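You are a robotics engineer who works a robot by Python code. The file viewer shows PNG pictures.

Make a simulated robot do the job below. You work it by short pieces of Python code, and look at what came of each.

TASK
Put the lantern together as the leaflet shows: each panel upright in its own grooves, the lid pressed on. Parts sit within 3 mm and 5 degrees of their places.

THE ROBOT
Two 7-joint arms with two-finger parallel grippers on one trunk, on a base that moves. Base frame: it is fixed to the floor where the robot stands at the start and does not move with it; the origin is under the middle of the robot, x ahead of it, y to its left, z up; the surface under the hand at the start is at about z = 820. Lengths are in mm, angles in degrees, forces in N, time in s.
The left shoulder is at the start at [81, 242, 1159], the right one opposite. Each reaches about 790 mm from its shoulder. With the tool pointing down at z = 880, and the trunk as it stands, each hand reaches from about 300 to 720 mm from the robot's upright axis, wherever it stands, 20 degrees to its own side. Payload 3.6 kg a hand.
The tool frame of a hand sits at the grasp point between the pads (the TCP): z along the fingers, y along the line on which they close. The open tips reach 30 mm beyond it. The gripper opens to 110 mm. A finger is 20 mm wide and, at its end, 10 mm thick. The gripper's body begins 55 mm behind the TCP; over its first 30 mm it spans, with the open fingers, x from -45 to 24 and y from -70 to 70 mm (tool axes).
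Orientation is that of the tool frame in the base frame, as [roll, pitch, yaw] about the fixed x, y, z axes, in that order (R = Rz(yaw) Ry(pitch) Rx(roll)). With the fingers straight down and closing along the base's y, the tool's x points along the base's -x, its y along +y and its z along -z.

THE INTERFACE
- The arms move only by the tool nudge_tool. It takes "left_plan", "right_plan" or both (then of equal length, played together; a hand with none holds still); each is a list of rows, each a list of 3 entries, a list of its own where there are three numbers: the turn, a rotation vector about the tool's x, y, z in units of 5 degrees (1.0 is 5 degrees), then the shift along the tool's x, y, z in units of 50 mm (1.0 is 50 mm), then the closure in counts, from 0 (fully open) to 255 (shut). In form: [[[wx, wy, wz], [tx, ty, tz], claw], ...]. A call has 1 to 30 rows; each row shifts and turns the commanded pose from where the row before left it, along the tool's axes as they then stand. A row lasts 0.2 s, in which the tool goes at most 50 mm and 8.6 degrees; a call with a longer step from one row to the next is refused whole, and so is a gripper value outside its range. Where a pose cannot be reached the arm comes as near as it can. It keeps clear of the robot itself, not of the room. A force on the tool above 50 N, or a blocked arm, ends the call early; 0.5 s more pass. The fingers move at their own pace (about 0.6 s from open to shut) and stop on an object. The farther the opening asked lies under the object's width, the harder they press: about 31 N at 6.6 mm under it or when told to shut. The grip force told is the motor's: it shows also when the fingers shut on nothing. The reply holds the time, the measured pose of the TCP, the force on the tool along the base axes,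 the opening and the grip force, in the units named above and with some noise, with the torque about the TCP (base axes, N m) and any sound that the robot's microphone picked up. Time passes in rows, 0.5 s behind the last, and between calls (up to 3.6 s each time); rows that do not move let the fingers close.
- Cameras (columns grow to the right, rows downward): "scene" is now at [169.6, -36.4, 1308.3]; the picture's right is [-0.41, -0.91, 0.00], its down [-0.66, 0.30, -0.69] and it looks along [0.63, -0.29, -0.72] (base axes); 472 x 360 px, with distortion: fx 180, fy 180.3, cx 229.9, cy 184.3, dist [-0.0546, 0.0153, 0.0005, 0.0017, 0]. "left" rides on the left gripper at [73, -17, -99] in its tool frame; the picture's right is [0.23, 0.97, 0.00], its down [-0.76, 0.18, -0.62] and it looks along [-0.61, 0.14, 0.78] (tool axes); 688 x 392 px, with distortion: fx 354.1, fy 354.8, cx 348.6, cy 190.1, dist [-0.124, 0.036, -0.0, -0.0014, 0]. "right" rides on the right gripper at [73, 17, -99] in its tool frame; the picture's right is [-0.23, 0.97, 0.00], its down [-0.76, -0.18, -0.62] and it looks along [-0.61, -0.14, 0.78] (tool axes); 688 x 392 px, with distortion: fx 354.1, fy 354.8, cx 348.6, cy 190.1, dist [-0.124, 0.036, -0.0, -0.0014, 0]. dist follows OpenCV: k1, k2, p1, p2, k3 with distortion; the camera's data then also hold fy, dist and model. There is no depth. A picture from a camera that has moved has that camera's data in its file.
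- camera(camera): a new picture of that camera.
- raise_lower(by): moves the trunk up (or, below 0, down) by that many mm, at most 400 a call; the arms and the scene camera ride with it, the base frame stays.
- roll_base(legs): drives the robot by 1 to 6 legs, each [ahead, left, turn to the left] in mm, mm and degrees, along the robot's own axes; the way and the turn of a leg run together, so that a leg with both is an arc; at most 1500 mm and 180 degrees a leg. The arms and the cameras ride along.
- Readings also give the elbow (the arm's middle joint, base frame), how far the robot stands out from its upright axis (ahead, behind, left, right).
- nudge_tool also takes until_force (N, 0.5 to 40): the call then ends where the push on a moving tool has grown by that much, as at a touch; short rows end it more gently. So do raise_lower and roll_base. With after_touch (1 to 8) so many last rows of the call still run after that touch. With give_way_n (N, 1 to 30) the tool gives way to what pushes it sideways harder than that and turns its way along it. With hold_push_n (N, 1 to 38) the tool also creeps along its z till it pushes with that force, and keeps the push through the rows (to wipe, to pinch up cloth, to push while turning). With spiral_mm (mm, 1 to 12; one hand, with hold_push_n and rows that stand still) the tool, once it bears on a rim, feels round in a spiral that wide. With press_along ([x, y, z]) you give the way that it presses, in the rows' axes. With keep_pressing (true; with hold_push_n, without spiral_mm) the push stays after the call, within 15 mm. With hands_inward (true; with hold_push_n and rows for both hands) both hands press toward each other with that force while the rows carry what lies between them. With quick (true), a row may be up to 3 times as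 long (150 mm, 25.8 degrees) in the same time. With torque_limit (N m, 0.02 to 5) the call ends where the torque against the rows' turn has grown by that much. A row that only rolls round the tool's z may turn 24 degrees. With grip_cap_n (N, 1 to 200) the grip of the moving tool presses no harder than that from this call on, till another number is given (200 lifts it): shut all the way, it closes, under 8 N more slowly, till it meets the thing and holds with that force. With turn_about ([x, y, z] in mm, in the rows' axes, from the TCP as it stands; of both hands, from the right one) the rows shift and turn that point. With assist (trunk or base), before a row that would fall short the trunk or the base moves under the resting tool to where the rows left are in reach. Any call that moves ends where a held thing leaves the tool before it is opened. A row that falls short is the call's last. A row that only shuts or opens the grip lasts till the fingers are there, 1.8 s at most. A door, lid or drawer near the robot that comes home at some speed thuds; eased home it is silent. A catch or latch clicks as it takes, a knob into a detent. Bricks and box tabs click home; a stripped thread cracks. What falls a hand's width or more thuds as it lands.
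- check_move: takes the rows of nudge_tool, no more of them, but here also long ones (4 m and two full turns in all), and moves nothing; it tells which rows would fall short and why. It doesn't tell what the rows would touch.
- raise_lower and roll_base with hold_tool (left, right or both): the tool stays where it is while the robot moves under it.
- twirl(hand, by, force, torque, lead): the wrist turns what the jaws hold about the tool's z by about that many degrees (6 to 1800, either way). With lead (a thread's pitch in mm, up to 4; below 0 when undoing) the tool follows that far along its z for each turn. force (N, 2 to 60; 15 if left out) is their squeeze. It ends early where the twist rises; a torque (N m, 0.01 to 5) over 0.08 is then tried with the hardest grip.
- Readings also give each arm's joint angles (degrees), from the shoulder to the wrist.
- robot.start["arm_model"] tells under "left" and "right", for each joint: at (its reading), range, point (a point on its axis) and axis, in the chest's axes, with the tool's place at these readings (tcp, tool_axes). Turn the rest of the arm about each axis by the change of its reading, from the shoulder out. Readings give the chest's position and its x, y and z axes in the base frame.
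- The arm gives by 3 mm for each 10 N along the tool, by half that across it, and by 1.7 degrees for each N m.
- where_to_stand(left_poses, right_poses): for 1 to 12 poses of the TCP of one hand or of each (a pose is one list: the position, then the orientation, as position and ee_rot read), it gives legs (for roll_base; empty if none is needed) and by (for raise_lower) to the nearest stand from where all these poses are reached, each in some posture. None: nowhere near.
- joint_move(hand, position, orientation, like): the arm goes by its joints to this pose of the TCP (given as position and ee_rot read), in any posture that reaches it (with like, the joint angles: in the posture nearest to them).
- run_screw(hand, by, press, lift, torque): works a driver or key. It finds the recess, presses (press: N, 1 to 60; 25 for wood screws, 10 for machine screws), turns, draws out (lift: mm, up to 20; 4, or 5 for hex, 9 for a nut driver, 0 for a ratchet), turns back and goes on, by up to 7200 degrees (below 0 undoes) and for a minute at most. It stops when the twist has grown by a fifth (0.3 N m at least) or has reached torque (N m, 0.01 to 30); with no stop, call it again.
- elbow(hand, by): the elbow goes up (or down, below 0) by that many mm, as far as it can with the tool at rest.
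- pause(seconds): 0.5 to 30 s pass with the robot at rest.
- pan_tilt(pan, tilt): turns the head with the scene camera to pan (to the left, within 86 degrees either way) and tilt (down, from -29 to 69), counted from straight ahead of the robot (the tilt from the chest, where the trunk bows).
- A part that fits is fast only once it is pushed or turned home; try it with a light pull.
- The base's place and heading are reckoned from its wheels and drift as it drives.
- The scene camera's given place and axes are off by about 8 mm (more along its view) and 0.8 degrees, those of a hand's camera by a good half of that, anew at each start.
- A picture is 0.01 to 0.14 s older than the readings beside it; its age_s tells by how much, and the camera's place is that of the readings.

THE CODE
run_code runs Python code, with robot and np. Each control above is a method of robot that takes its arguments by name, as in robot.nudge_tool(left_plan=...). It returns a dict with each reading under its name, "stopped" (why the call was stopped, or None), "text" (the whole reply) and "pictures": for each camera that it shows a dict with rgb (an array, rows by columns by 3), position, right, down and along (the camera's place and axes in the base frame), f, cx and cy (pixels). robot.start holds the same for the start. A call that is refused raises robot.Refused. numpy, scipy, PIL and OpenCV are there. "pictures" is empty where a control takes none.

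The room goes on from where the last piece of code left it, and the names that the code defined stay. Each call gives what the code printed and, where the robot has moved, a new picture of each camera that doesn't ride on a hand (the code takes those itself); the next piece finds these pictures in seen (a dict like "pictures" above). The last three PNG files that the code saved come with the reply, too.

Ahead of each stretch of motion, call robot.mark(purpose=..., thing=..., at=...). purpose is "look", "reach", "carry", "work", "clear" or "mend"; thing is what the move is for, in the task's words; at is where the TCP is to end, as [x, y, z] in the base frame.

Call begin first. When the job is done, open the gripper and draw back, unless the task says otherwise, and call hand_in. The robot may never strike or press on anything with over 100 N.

Request:
begin()

```text
The code runs in /workdir/runs/start0.
time: 0.0
left_position: [474.1, 28.6, 1191.3]
left_ee_rot: [180.0, 0.0, 180.0]
left_wrist_force: [-0.1, 0.7, -0.2]
left_ft_torque: [-0.01, 0.05, 0.0]
left_gripper_width: 110.2
left_finger_force: 0.1
left_joint angles: [133.9, 12.5, -96.6, 79.5, 163.4, -120.0, 108.0]
left_elbow: [341.5, 281.5, 1332.0]
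right_position: [327.7, -249.1, 1150.0]
right_ee_rot: [-180.0, 0.1, 179.9]
right_wrist_force: [-1.0, -0.1, -0.7]
right_ft_torque: [0.01, -0.01, 0.01]
right_gripper_width: 109.9
right_finger_force: 0.0
right_joint angles: [120.7, 61.3, -72.1, 130.3, -112.3, 141.4, -158.6]
right_elbow: [240.4, -500.7, 1228.4]
trunk travel left (down, up): [-275.0, 488.0]
robot x, y, heading: [-2.3, -1.0, -0.1]
stands out: [530.0, 280.0, 347.0, 569.0]
chest position: [61.8, -0.1, 1162.1]
chest axes: [[0.9852, 0.0, -0.1712], [0.0, 1.0, 0.0001], [0.1712, -0.0001, 0.9852]]
head pan, tilt: [-24.5, 46.2]
at 0 s; pictures: scene
```

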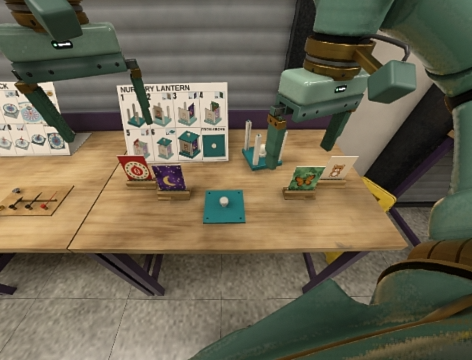

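```python
from PIL import Image
import cv2, json
print(robot.start.keys())
print(robot.start['arm_model'])
def save(p,name,s=1):
    im=Image.fromarray(p['rgb'])
    if s!=1: im=im.resize((int(im.width*s),int(im.height*s)),Image.LANCZOS)
    im.save(name)
P={}
for c in ['scene','left','right']:
    r=robot.camera(camera=c)
    p=r['pictures'][c]; P[c]=p
    print(c,{k:v for k,v in p.items() if k!='rgb'})
save(P['scene'],'s.png',3); save(P['left'],'l.png',2); save(P['right'],'r.png',2)
```

```text
dict_keys(['stopped', 'text', 'time', 'left_position', 'left_ee_rot', 'left_wrist_force', 'left_ft_torque', 'left_gripper_width', 'left_finger_force', 'left_joint angles', 'left_elbow', 'right_position', 'right_ee_rot', 'right_wrist_force', 'right_ft_torque', 'right_gripper_width', 'right_finger_force', 'right_joint angles', 'right_elbow', 'trunk travel left (down, up)', 'robot x, y, heading', 'stands out', 'chest position', 'chest axes', 'head pan, tilt', 'pictures', 'arm_model'])
{'left': {'at': [133.9, 12.55, -96.6, 79.46, 163.41, -120.04, 108.02], 'range': [[-66.0, 170.0], [-23.0, 147.0], [-147.0, 147.0], [2.0, 144.0], [-164.0, 164.0], [-164.0, 164.0], [-172.0, 172.0]], 'point': [[19.3, 173.8, 0.2], [19.3, 241.9, 0.2], [85.1, 262.2, 63.5], [245.5, 281.4, 213.4], [297.6, 208.6, 249.9], [368.0, 29.7, 287.1], [377.5, 29.7, 232.9]], 'axis': [[0.0, -1.0, 0.0001], [-0.6938, 0.0001, 0.7202], [-0.703, -0.2173, -0.6772], [0.6712, 0.112, -0.7328], [-0.3597, 0.9135, -0.1899], [-0.8972, 0.2673, 0.3516], [-0.1713, 0.0003, 0.9852]], 'slides': [False, False, False, False, False, False, False], 'tcp': [400.6, 29.6, 99.9], 'tool_axes': [[-0.9852, -0.0009, -0.1713], [-0.0008, 1.0, -0.0004], [0.1713, -0.0003, -0.9852]]}, 'right': {'at': [120.68, 61.34, -72.06, 130.27, -112.34, 141.42, -158.63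], 'range': [[-66.0, 170.0], [-23.0, 147.0], [-147.0, 147.0], [2.0, 144.0], [-164.0, 164.0], [-164.0, 164.0], [-172.0, 172.0]], 'point': [[19.3, -173.5, 0.2], [19.3, -241.6, 0.2], [57.9, -323.7, 23.2], [164.3, -502.0, 96.8], [198.9, -428.6, 149.3], [230.5, -249.3, 221.6], [239.9, -249.3, 167.4]], 'axis': [[0.0, -1.0, 0.0001], [0.5107, -0.0001, -0.8598], [0.4124, -0.8774, 0.2451], [-0.7183, -0.1477, 0.6799], [0.161, 0.9154, 0.3689], [-0.2252, 0.8064, -0.5468], [0.1712, -0.0001, -0.9852]], 'slides': [False, False, False, False, False, False, False], 'tcp': [263.0, -249.3, 34.4], 'tool_axes': [[-0.9852, 0.0001, -0.1712], [0.0001, 1.0, 0.0], [0.1712, -0.0001, -0.9852]]}}
scene {'position': array([ 169.6,  -36.4, 1308.3]), 'right': array([-4.144e-01, -9.101e-01,  1.000e-04]), 'down': array([-0.6574,  0.2992, -0.6916]), 'along': array([ 0.6294, -0.2866, -0.7223]), 'f': 180.0, 'cx': 229.9, 'cy': 184.3, 'fy': 180.3, 'dist': array([-0.0546,  0.0153,  0.0005,  0.0017,  0.    ]), 'model': 'radial', 'age_s': 0.023}
left {'position': array([ 400.1,   11.9, 1289.6]), 'right': array([-2.277e-01,  9.737e-01, -5.000e-04]), 'down': array([0.7618, 0.1785, 0.6228]), 'along': array([ 0.6064,  0.1414, -0.7824]), 'f': 354.1, 'cx': 348.6, 'cy': 190.1, 'fy': 354.8, 'dist': array([-0.124 ,  0.036 , -0.    , -0.0014,  0.    ]), 'model': 'radial', 'age_s': 0.032}
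right {'position': array([ 254.4, -232.9, 1249.7]), 'right': array([0.2277, 0.9737, 0.0015]), 'down': array([ 0.7614, -0.179 ,  0.623 ]), 'along': array([ 0.6069, -0.1408, -0.7822]), 'f': 354.1, 'cx': 348.6, 'cy': 190.1, 'fy': 354.8, 'dist': array([-0.124 ,  0.036 , -0.    , -0.0014,  0.    ]), 'model': 'radial', 'age_s': 0.045}
at 0 s; pictures: s.png, l.png, r.png
```

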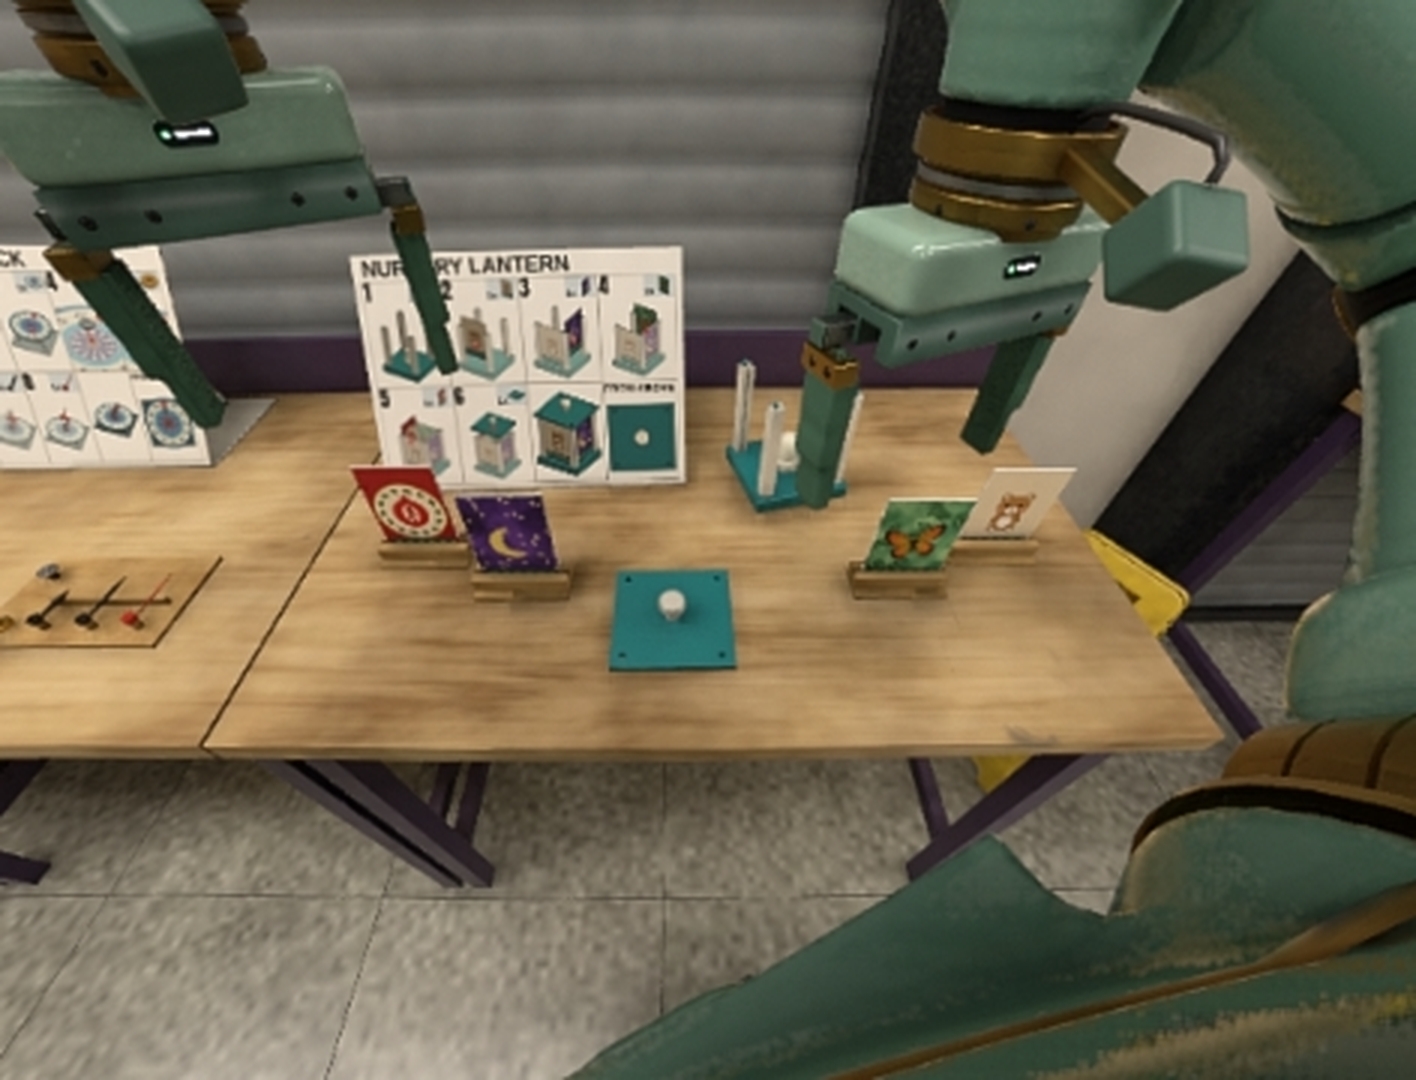

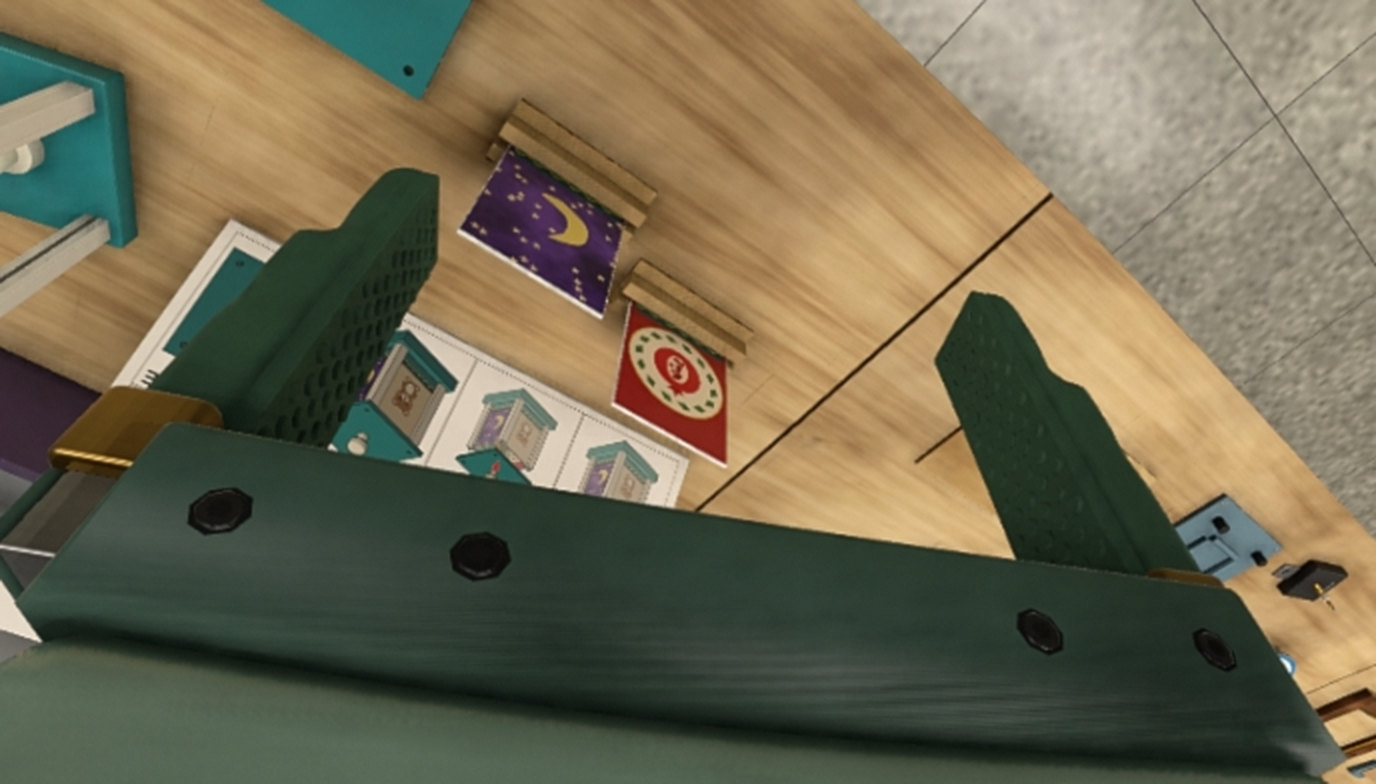

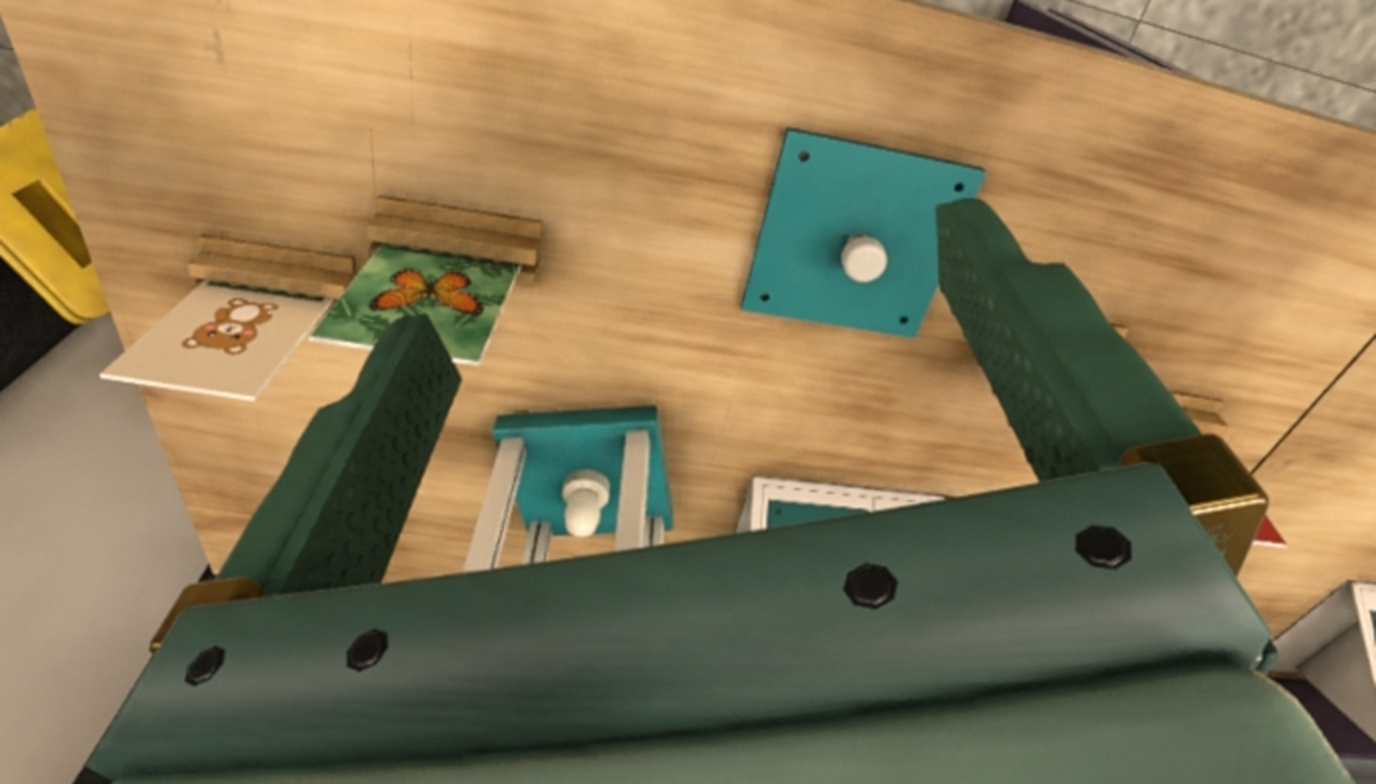

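```python
def avg(c,n=8):
    ims=[];p=None
    for i in range(n):
        p=robot.camera(camera=c)['pictures'][c]; ims.append(p['rgb'].astype(float))
    p=dict(p); p['rgb']=np.clip(np.mean(ims,0),0,255).astype(np.uint8); return p
def crop(p,box,s,name,rot=False):
    im=Image.fromarray(p['rgb']).crop(box); im=im.resize((int(im.width*s),int(im.height*s)),Image.BICUBIC)
    if rot: im=im.rotate(180)
    im.save(name)
S0=avg('scene',10); L0=avg('left',6); R0=avg('right',6)
crop(S0,(110,75,240,170),10,'a.png'); crop(S0,(230,105,370,210),9,'b.png'); crop(L0,(50,90,380,270),4,'c.png',True)
```

```text
at 0 s; pictures: a.png, b.png, c.png
```

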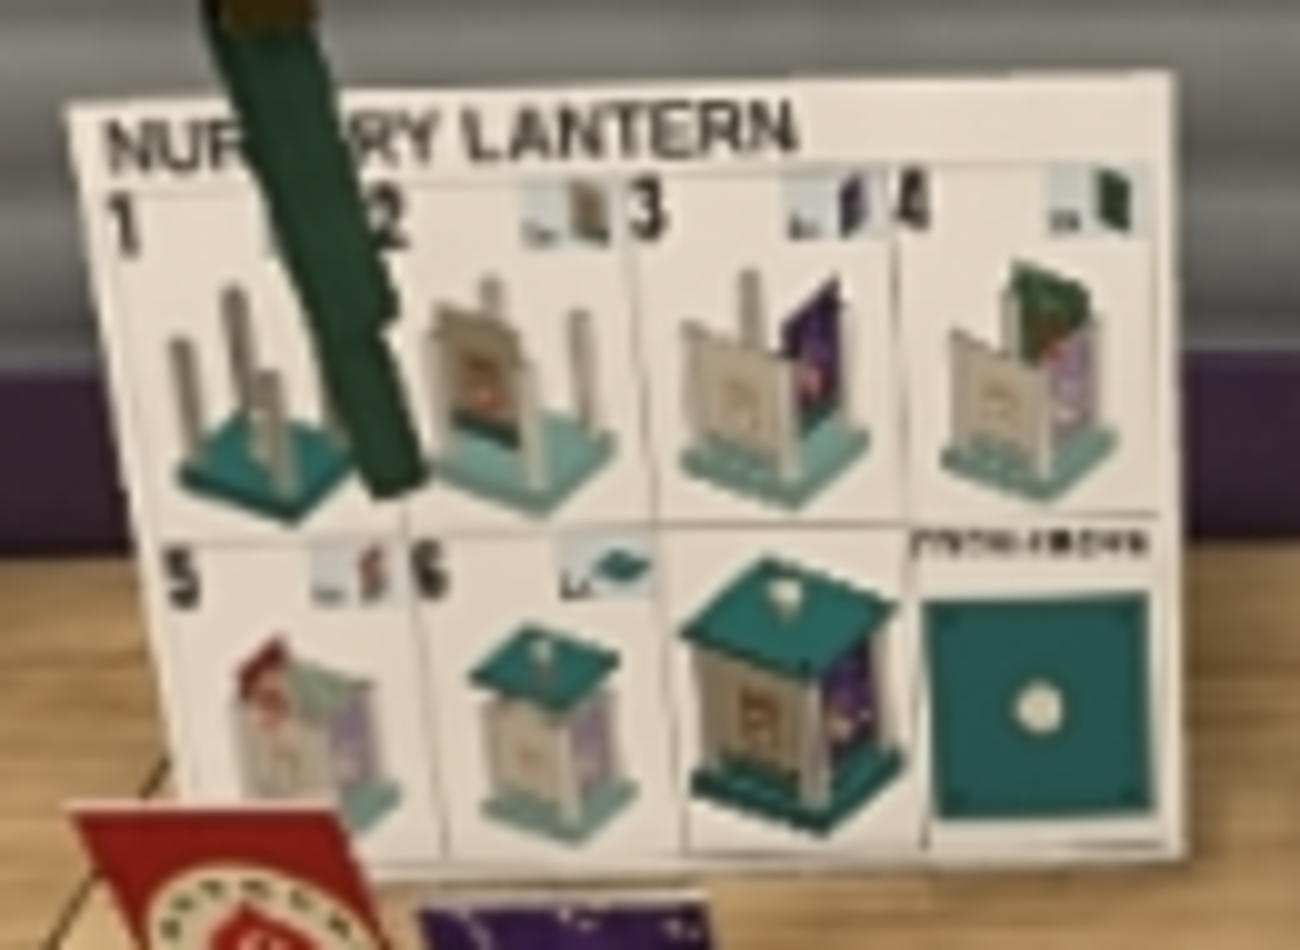

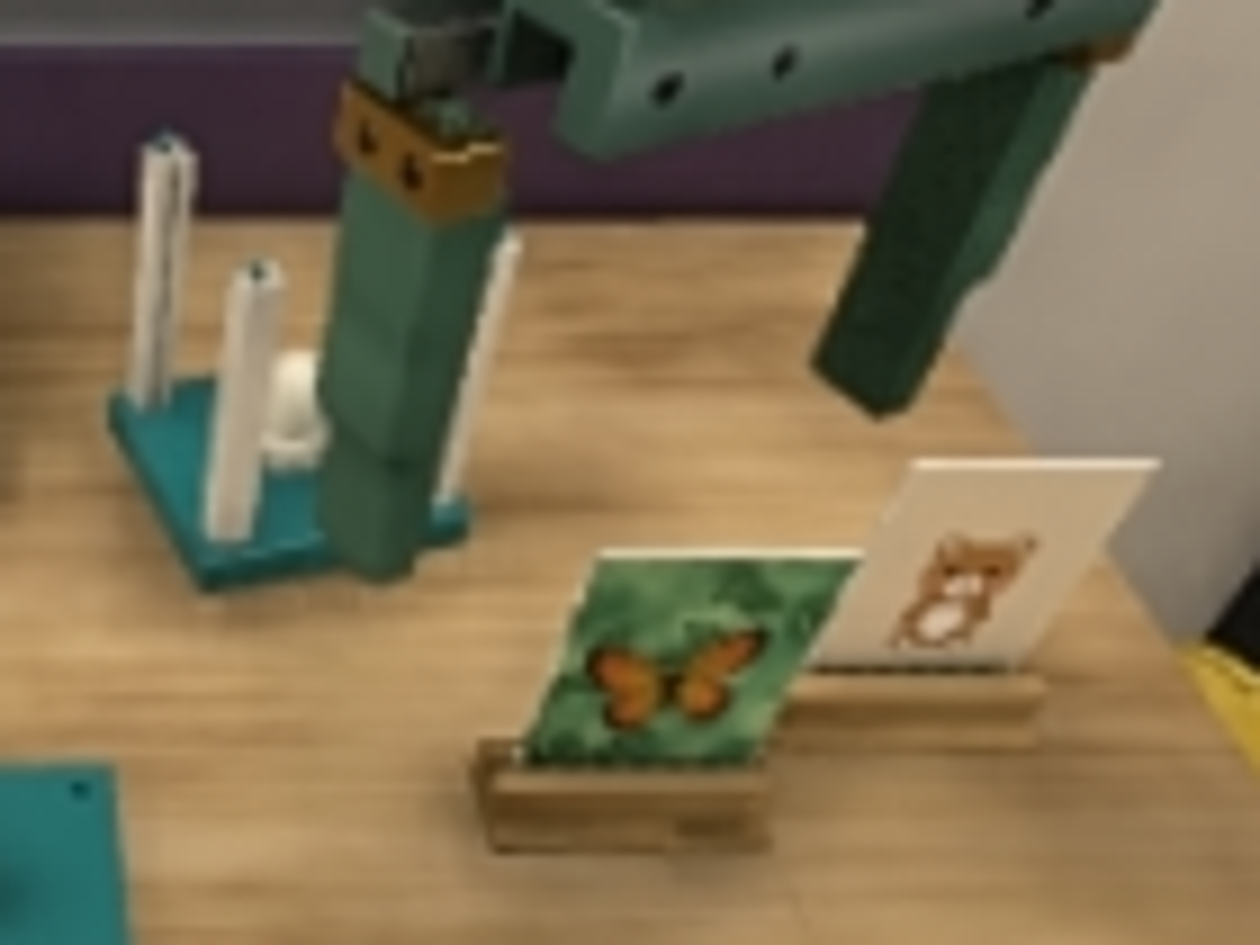

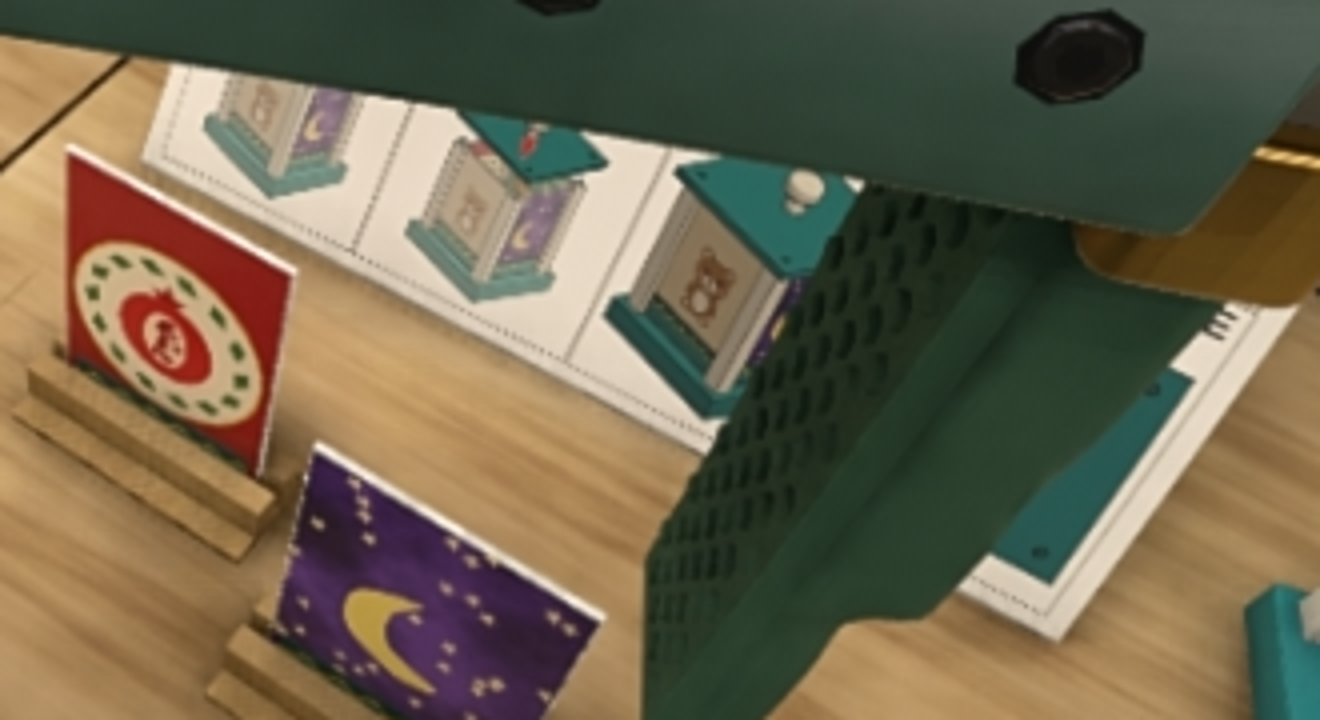

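```python
from scipy.spatial.transform import Rotation as Rot
from scipy.optimize import least_squares
np.set_printoptions(precision=1,suppress=True,linewidth=150)
def Kof(p): return np.array([[p['f'],0,p['cx']],[0,p['fy'],p['cy']],[0,0,1.]])
def Rof(p): return np.array([p['right'],p['down'],p['along']],float)
def ray(p,uv):
    x=cv2.undistortPointsIter(np.array([[uv]],float),Kof(p),np.array(p['dist'],float),None,None,(3,100,1e-9))[0,0]
    d=Rof(p).T@np.array([x[0],x[1],1]); return np.array(p['position'],float),d/np.linalg.norm(d)
def onz(p,uv,z):
    o,d=ray(p,uv); return o+d*(z-o[2])/d[2]
def proj(p,X):
    X=np.atleast_2d(np.array(X,float)); Xc=(X-p['position'])@Rof(p).T
    return cv2.projectPoints(Xc,np.zeros(3),np.zeros(3),Kof(p),np.array(p['dist'],float))[0][:,0]
def tri(obs):
    A=np.zeros((3,3));b=np.zeros(3);rs=[]
    for p,uv in obs:
        o,d=ray(p,uv);M=np.eye(3)-np.outer(d,d);A+=M;b+=M@o;rs.append((o,M))
    X=np.linalg.solve(A,b); return X,[round(float(np.linalg.norm(M@(X-o))),1) for o,M in rs]
def s3(u,v): return ((u+.5)/3-.5,(v+.5)/3-.5)
def s2(u,v): return ((u+.5)/2-.5,(v+.5)/2-.5)
print('lid corners')
for a,b in [((610,668),(984,171)),((736,667),(787,129)),((729,570),(742,307)),((617,571),(916,337))]:
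    print(tri([(S0,s3(*a)),(R0,s2(*b))]), onz(S0,s3(*a),825), onz(R0,s2(*b),825))
print('knob',tri([(S0,s3(672,600)),(R0,s2(864,259))]))
print('bear top',tri([(S0,s3(996,469)),(R0,s2(254,398))]),tri([(S0,s3(1076,469)),(R0,s2(102,376))]))
print('bfly top',tri([(S0,s3(890,499)),(R0,s2(480,362))]),tri([(S0,s3(977,499)),(R0,s2(311,339))]))
print('moon top',tri([(S0,s3(455,497)),(L0,s2(602,316))]),tri([(S0,s3(542,495)),(L0,s2(459,231))]))
print('red top',tri([(S0,s3(351,467)),(L0,s2(727,464))]),tri([(S0,s3(431,466)),(L0,s2(612,403))]))
print('base',tri([(S0,s3(757,506)),(R0,s2(657,421)),(L0,s2(112,75))]))
for uv in [(657,421),(494,430),(673,528)]: print(onz(R0,s2(*uv),834))
for uv in [(112,75),(110,245)]: print(onz(L0,s2(*uv),834))
print('table',[onz(S0,s3(*uv),820) for uv in [(205,745),(1220,742),(990,390),(380,394)]])
print('leaflet',[onz(S0,s3(*uv),820) for uv in [(686,483),(390,488)]])
```

```text
lid corners
(array([471.1, -87.1, 819.5]), [8.3, 8.3]) [476.9 -84.6 825. ] [459.7 -92.7 825. ]
(array([ 418.1, -208.4,  818.5]), [9.1, 9.1]) [ 424.2 -203.8  825. ] [ 406.7 -212.2  825. ]
(array([ 539.1, -261.4,  821.2]), [9.2, 9.2]) [ 547.2 -259.1  825. ] [ 526.2 -263.5  825. ]
(array([ 596.9, -137.9,  817.7]), [8.6, 8.6]) [ 601.6 -135.6  825. ] [ 580.7 -142.5  825. ]
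knob (array([ 506.1, -173.9,  845. ]), [10.1, 10.1])
bear top (array([ 441.2, -522.5,  963. ]), [8.9, 8.9]) (array([ 389.6, -562.8,  990.8]), [7.9, 7.9])
bfly top (array([ 456.7, -395.2,  951.3]), [8.8, 8.8]) (array([ 414.4, -468.9,  961.2]), [8.7, 8.7])
moon top (array([604.8,   7.2, 987.9]), [2.3, 2.3]) (array([573. , -67.1, 987.4]), [2.8, 2.8])
red top (array([683.1,  93.7, 997.4]), [1.7, 1.7]) (array([656.4,  21.6, 993.1]), [1.6, 1.6])
base (array([ 594.5, -332.4,  852.1]), [12.5, 10.6, 10.9])
[ 609.  -348.1  834. ]
[ 588.7 -478.3  834. ]
[ 737.4 -368.2  834. ]
[ 591.8 -336.9  834. ]
[ 726.7 -373.   834. ]
table [array([558. , 303.6, 820. ]), array([ 154.6, -591.5,  820. ]), array([ 744.5, -893. ,  820. ]), array([1191.2,  115.6,  820. ])]
leaflet [array([ 725.7, -282.2,  820. ]), array([895.9, 111.9, 820. ])]
at 0 s; pictures: none, as the robot has not moved
```

```python
def pose(x,y,z,psi): 
    a=(180+psi+180)%360-180
    return [float(x),float(y),float(z),180.,0.,float(a)]
C=np.array([655,-415.]); th=np.radians(-11); e1=np.array([np.cos(th),np.sin(th)]); e2=np.array([-np.sin(th),np.cos(th)])
def pp(xy,psi): return [pose(*xy,940,psi),pose(*xy,1085,psi)]
bear=(440,-565);bfly=(440,-435);moon=(615,-25);red=(705,65);lid=(505,-173)
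def wts(l=None,r=None):
    kw={}
    if l: kw['left_poses']=l
    if r: kw['right_poses']=r
    o=robot.where_to_stand(**kw); print({k:v for k,v in o.items() if k in('legs','by','text')})
wts(r=pp(bear,66)+pp(C-50*e1,79))
wts(r=pp(bear,-114)+pp(C-50*e1,-101))
wts(r=pp(bfly,66)+pp(C+50*e1,-101))
wts(r=pp(bfly,-114)+pp(C+50*e1,79))
wts(r=pp(moon,-114)+pp(C-50*e2,-11))
wts(r=pp(red,66)+pp(C+50*e2,-11))
wts(l=pp(moon,-114)+pp(C-50*e2,-11))
wts(l=pp(red,66)+pp(C+50*e2,-11))
wts(r=pp(bear,66)+pp(C-50*e1,79)+pp(C+50*e1,-101)+pp(moon,-114)+pp(C-50*e2,-11)+pp(red,66))
wts(r=pp(bear,66)+pp(C-50*e1,79)+pp(C+50*e1,-101)+pp(bfly,66),l=pp(moon,-114)+pp(C-50*e2,-11)+pp(red,66)+pp(C+50*e2,-11))
```

```text
{'text': 'legs: [[75.0, -75.0, 0.0]]\nby: 0.0', 'legs': [[75.0, -75.0, 0.0]], 'by': 0.0}
{'text': 'legs: [[75.0, -75.0, 0.0]]\nby: 0.0', 'legs': [[75.0, -75.0, 0.0]], 'by': 0.0}
{'text': 'legs: [[150.0, 0.0, 0.0], [0.0, 0.0, 15.0]]\nby: 0.0', 'legs': [[150.0, 0.0, 0.0], [0.0, 0.0, 15.0]], 'by': 0.0}
{'text': 'legs: [[150.0, 0.0, 0.0], [0.0, 0.0, 15.0]]\nby: 0.0', 'legs': [[150.0, 0.0, 0.0], [0.0, 0.0, 15.0]], 'by': 0.0}
{'text': 'legs: [[225.0, 75.0, 0.0]]\nby: 0.0', 'legs': [[225.0, 75.0, 0.0]], 'by': 0.0}
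{'text': 'legs: [[225.0, 150.0, 0.0]]\nby: 0.0', 'legs': [[225.0, 150.0, 0.0]], 'by': 0.0}
{'text': 'legs: [[150.0, -300.0, 0.0], [0.0, 0.0, -30.0]]\nby: 0.0', 'legs': [[150.0, -300.0, 0.0], [0.0, 0.0, -30.0]], 'by': 0.0}
{'text': 'legs: [[150.0, -300.0, 0.0], [0.0, 0.0, -15.0]]\nby: 0.0', 'legs': [[150.0, -300.0, 0.0], [0.0, 0.0, -15.0]], 'by': 0.0}
{'text': 'legs: [[225.0, 75.0, 0.0], [0.0, 0.0, 15.0]]\nby: 0.0', 'legs': [[225.0, 75.0, 0.0], [0.0, 0.0, 15.0]], 'by': 0.0}
{'text': 'legs: None\nby: None', 'legs': None, 'by': None}
at 0 s; pictures: scene
```

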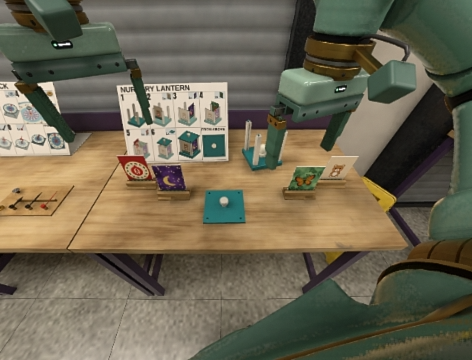

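```python
def ortho(p,z,x0,x1,y0,y1,res):
    xs=np.arange(x1,x0,-res); ys=np.arange(y1,y0,-res)
    X,Y=np.meshgrid(xs,ys,indexing='ij'); Pn=np.stack([X.ravel(),Y.ravel(),np.full(X.size,z)],1)
    Xc=(Pn-p['position'])@Rof(p).T
    uv=proj(p,Pn).astype(np.float32); bad=(Xc[:,2]<=0)|(np.hypot(Xc[:,0],Xc[:,1])>2*Xc[:,2]); uv[bad]=-10
    return cv2.remap(p['rgb'],uv[:,0].reshape(X.shape),uv[:,1].reshape(X.shape),cv2.INTER_CUBIC)
Image.fromarray(ortho(S0,0,-200,1000,-900,700,1.5)).save('a.png')
Image.fromarray(ortho(S0,820,100,1000,-900,400,1.2)).save('b.png')
for uv in [(455,886),(492,886),(912,872),(940,850)]: print(onz(S0,s3(*uv),0))
AM=robot.start['arm_model']
def fk(side,q,full=False):
    m=AM[side]; R=np.eye(3); t=np.zeros(3); pts=[];axs=[]
    for i in range(7):
        a=np.array(m['axis'][i]);a/=np.linalg.norm(a);p=np.array(m['point'][i])
        pts.append(R@p+t);axs.append(R@a)
        Ri=Rot.from_rotvec(a*np.radians(q[i]-m['at'][i])).as_matrix()
        t=t+R@(p-Ri@p); R=R@Ri
    T=R@np.array(m['tcp'])+t; Rt=R@np.array(m['tool_axes']).T
    return (T,Rt,np.array(pts),np.array(axs)) if full else (T,Rt)
for s in ['left','right']:
    T,Rt,pts,axs=fk(s,AM[s]['at'],True); print(np.linalg.norm(np.diff(pts,axis=0),axis=1),[round(float(np.degrees(np.arccos(axs[i]@axs[i+1]))),1) for i in range(6)])
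    print(np.round(Rt,3))
    T,Rt,pts,axs=fk(s,np.zeros(7),True); print(T,pts,axs)
```

```text
[622.  315.8   0. ]
[590.1 242.    0. ]
[ 239.1 -596.7    0. ]
[ 247.4 -682.8    0. ]
[ 68.1  93.5 220.4  96.7 195.8  55. ] [90.0, 90.0, 90.0, 90.0, 60.0, 60.0]
[[-1.  -0.   0.2]
 [-0.   1.  -0. ]
 [-0.2 -0.  -1. ]]
[  19.6  241.7 -789.8] [[  19.3  173.8    0.2]
 [  19.3  241.9    0.2]
 [  19.3  241.9  -93.3]
 [  48.6  241.8 -311.8]
 [  19.5  241.8 -404. ]
 [  19.5  241.7 -599.8]
 [  19.5  241.7 -654.8]] [[ 0.  -1.   0. ]
 [ 1.   0.   0. ]
 [-0.   0.   1. ]
 [ 0.  -1.   0. ]
 [-0.   0.   1. ]
 [-0.  -0.9  0.5]
 [-0.   0.   1. ]]
[ 68.1  93.6 220.3  96.6 195.9  55. ] [90.0, 90.0, 90.0, 90.0, 60.0, 60.0]
[[-1.   0.   0.2]
 [ 0.   1.  -0. ]
 [-0.2  0.  -1. ]]
[  19.7 -241.4 -789.8] [[  19.3 -173.5    0.2]
 [  19.3 -241.6    0.2]
 [  19.4 -241.6  -93.4]
 [  48.6 -241.5 -311.7]
 [  19.5 -241.5 -403.9]
 [  19.6 -241.4 -599.8]
 [  19.6 -241.4 -654.8]] [[ 0.  -1.   0. ]
 [-1.  -0.  -0. ]
 [ 0.  -0.  -1. ]
 [-0.  -1.  -0. ]
 [ 0.   0.  -1. ]
 [ 0.  -0.9 -0.5]
 [ 0.   0.  -1. ]]
at 0 s; pictures: a.png, b.png
```

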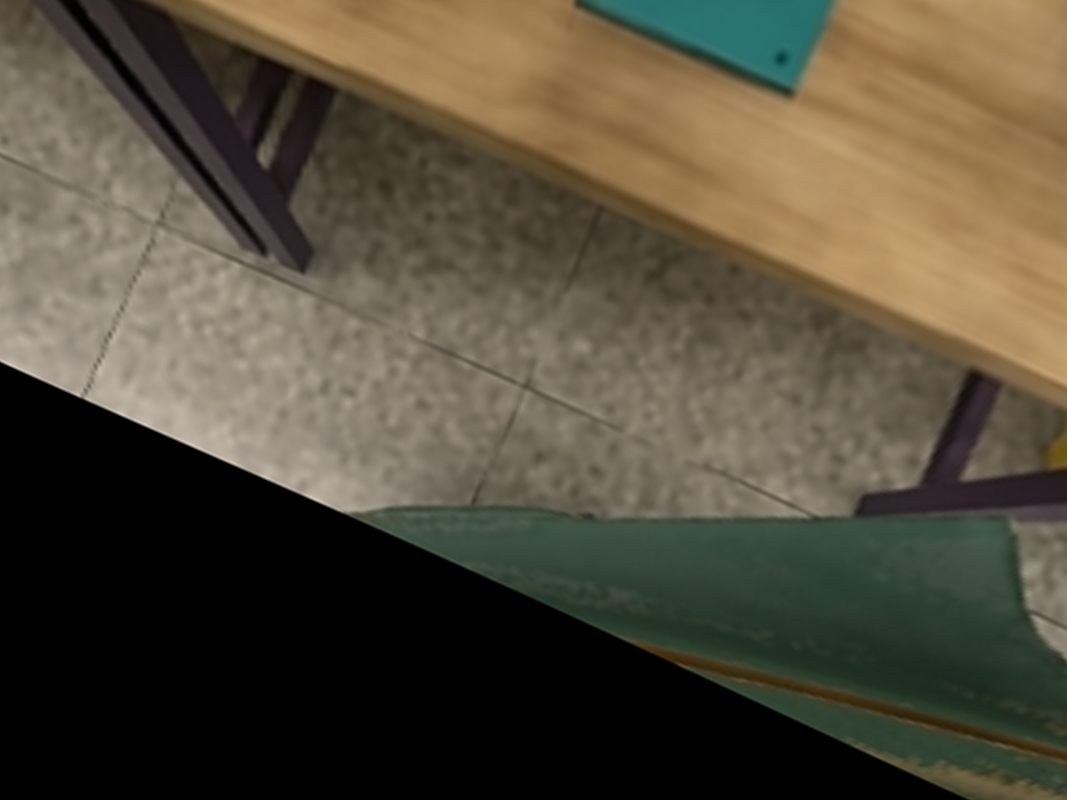

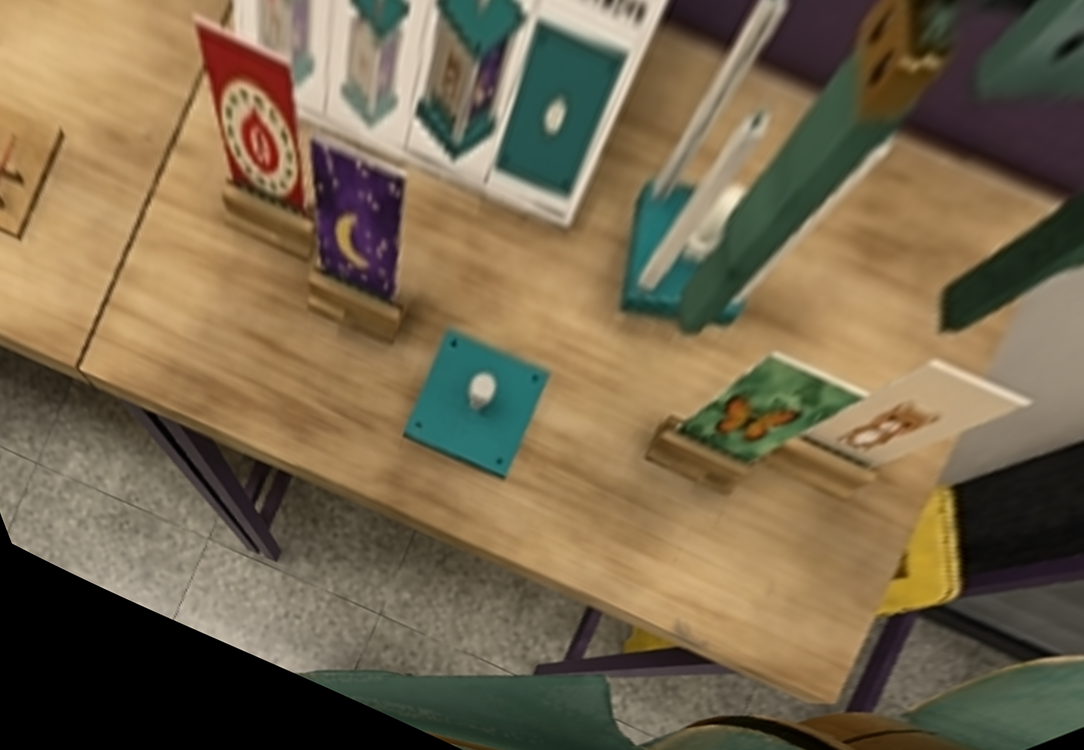

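```python
CH_P=np.array(robot.start['chest position']); CH_R=np.array(robot.start['chest axes']).T
def Rz(a): return Rot.from_euler('z',a,degrees=True).as_matrix()
def Rdown(psi): return Rz(psi)@np.diag([-1.,1,-1])
def ik(side,T,R,q0,stand,w=0.02):
    Rb=Rz(stand[2]); cp=Rb@CH_P+np.array([stand[0],stand[1],0]); cR=Rb@CH_R
    Tc=cR.T@(np.array(T)-cp); Rc=cR.T@R
    rg=np.array(AM[side]['range']); mid=rg.mean(1); hw=(rg[:,1]-rg[:,0])/2
    q=np.array(q0,float)
    for it in range(40):
        t,r,pts,axs=fk(side,q,True)
        e=np.r_[Tc-t,200*Rot.from_matrix(Rc@r.T).as_rotvec()]
        J=np.vstack([np.cross(axs,t-pts).T,200*axs.T])*np.pi/180
        Jp=J.T@np.linalg.inv(J@J.T+0.05*np.eye(6))
        g=-((q-mid)/hw)**7*5
        dq=Jp@e+(np.eye(7)-np.linalg.pinv(J)@J)@g*(it<6)
        dq*=min(1,10/np.abs(dq).max()) if np.abs(dq).max()>0 else 1
        q=np.clip(q+dq,rg[:,0],rg[:,1])
        if it>6 and np.linalg.norm(e)<0.3: break
    t,r=fk(side,q); err=np.linalg.norm(np.r_[Tc-t,200*Rot.from_matrix(Rc@r.T).as_rotvec()])
    return q,err
def simseq(seq,stand,q0,start,verbose=True):
    q=np.array(q0,float); cur=np.array(start,float); rg=np.array(AM['right']['range']); worst=0
    for name,w in seq:
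        w=np.array(w,float); n=int(max(1,np.linalg.norm(w[:3]-cur[:3])/80,abs(w[3]-cur[3])/25)); me=0
        for k in range(1,n+1):
            c=cur+(w-cur)*k/n; q,e=ik('right',c[:3],Rdown(c[3]),q,stand); me=max(me,e)
        cur=w; worst=max(worst,me)
        if verbose: print(f'{name:10s}',q,'err %.1f'%me,'margin %.0f'%np.minimum(q-rg[:,0],rg[:,1]-q).min())
    return worst
def two(n,xy,psi): return [(n+'^',[*xy,1090,psi]),(n,[*xy,945,psi]),(n+'^',[*xy,1090,psi])][:2]+[(n+'^',[*xy,1090,psi])]
seq=two('bear',bear,-114)+two('front',C-50*e1,-101)+two('moon',moon,-114)+two('right',C-50*e2,-11)+two('bfly',bfly,-114)+two('back',C+50*e1,-281)+two('red',red,-114)+two('left',C+50*e2,-191)+[('lid^',[*lid,1000,-114]),('lid',[*lid,865,-114]),('lid^',[*lid,1030,-114]),('top',[*C,1030,-101])]
for stand in [(180,40,0)]:
    st=np.r_[Rz(stand[2])@np.array([327.7,-249.1,1150])+[stand[0],stand[1],0],stand[2]]
    simseq(seq,stand,AM['right']['at'],st)
crop(R0,(225,185,355,295),9,'a.png',True); crop(L0,(0,5,90,165),6,'b.png',True)
```

```text
bear^      [  98.   110.3  -66.4  102.2 -142.   144.6 -130.5] err 0.0 margin 19
bear       [ 113.2  115.1 -101.9  106.6 -131.9  112.1 -110.6] err 0.0 margin 32
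bear^      [  93.   111.2  -63.5  102.2 -137.3  140.4 -127.5] err 0.0 margin 24
front^     [  95.5   76.9  -62.4  103.3 -146.1  148.7 -112.7] err 0.0 margin 15
front      [  68.2   80.4  -59.1  107.7 -131.   111.2  -89.2] err 0.0 margin 33
front^     [  96.7   77.1  -63.8  103.3 -145.3  148.  -112.1] err 0.0 margin 16
moon^      [ 104.5   22.4  -73.1  104.5 -132.   136.2  -33.1] err 0.0 margin 28
moon       [  88.5   24.7  -81.5  109.  -139.1  119.4  -23.6] err 0.0 margin 25
moon^      [ 108.3   23.3  -77.7  104.5 -124.9  129.4  -29.2] err 0.0 margin 35
right^     [ 158.2   65.8 -147.    85.5 -105.1  110.  -172. ] err 83.4 margin 0
right      [ 140.5   69.8 -147.    89.9 -100.7   84.8 -172. ] err 36.7 margin 0
right^     [ 159.6   64.7 -147.    85.1 -102.5  108.6 -172. ] err 82.9 margin 0
bfly^      [ 118.6  107.6  -78.1  127.6 -145.5  159.5 -113.2] err 1.7 margin 4
bfly       [ 128.8  117.9 -114.4  132.7 -142.2  124.5  -92.7] err 0.0 margin 11
bfly^      [ 111.6  108.1  -72.7  127.6 -138.8  152.7 -107.9] err 0.0 margin 11
back^      [ 111.5   61.8  -84.4   75.4 -139.5  135.8   64.1] err 0.0 margin 24
back       [  88.6   64.6  -78.3   80.2 -130.8  110.5   80.3] err 0.0 margin 33
back^      [ 113.7   61.9  -87.9   75.4 -136.7  133.7   65.5] err 0.0 margin 27
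red^       [ 119.4    1.9  -97.    67.3 -106.3  112.2  -38.1] err 0.0 margin 25
red        [ 103.8    3.1 -100.8   72.5 -112.6   97.5  -27.2] err 0.0 margin 26
red^       [ 119.9    1.8  -97.8   67.3 -105.2  111.5  -37.9] err 0.0 margin 25
left^      [ 130.8   65.1 -109.    94.  -118.7  121.9   -3.2] err 0.0 margin 38
left       [ 110.3   68.1 -107.8   98.4 -117.1   97.9   10.6] err 0.0 margin 39
left^      [ 129.4   65.2 -107.2   94.  -119.8  122.8   -3.7] err 0.0 margin 40
lid^       [ 118.    58.9 -101.8  142.8 -113.3  102.5  -15.4] err 0.0 margin 1
lid        [  98.7   55.8 -114.3  138.8 -135.8   88.3   -6. ] err 0.0 margin 5
lid^       [ 121.5   58.9  -98.3  141.6 -108.8  106.4  -18.1] err 0.0 margin 2
top        [ 125.1   72.  -110.7   94.  -119.6  113.6  -95.6] err 0.0 margin 36
at 0 s; pictures: a.png, b.png
```

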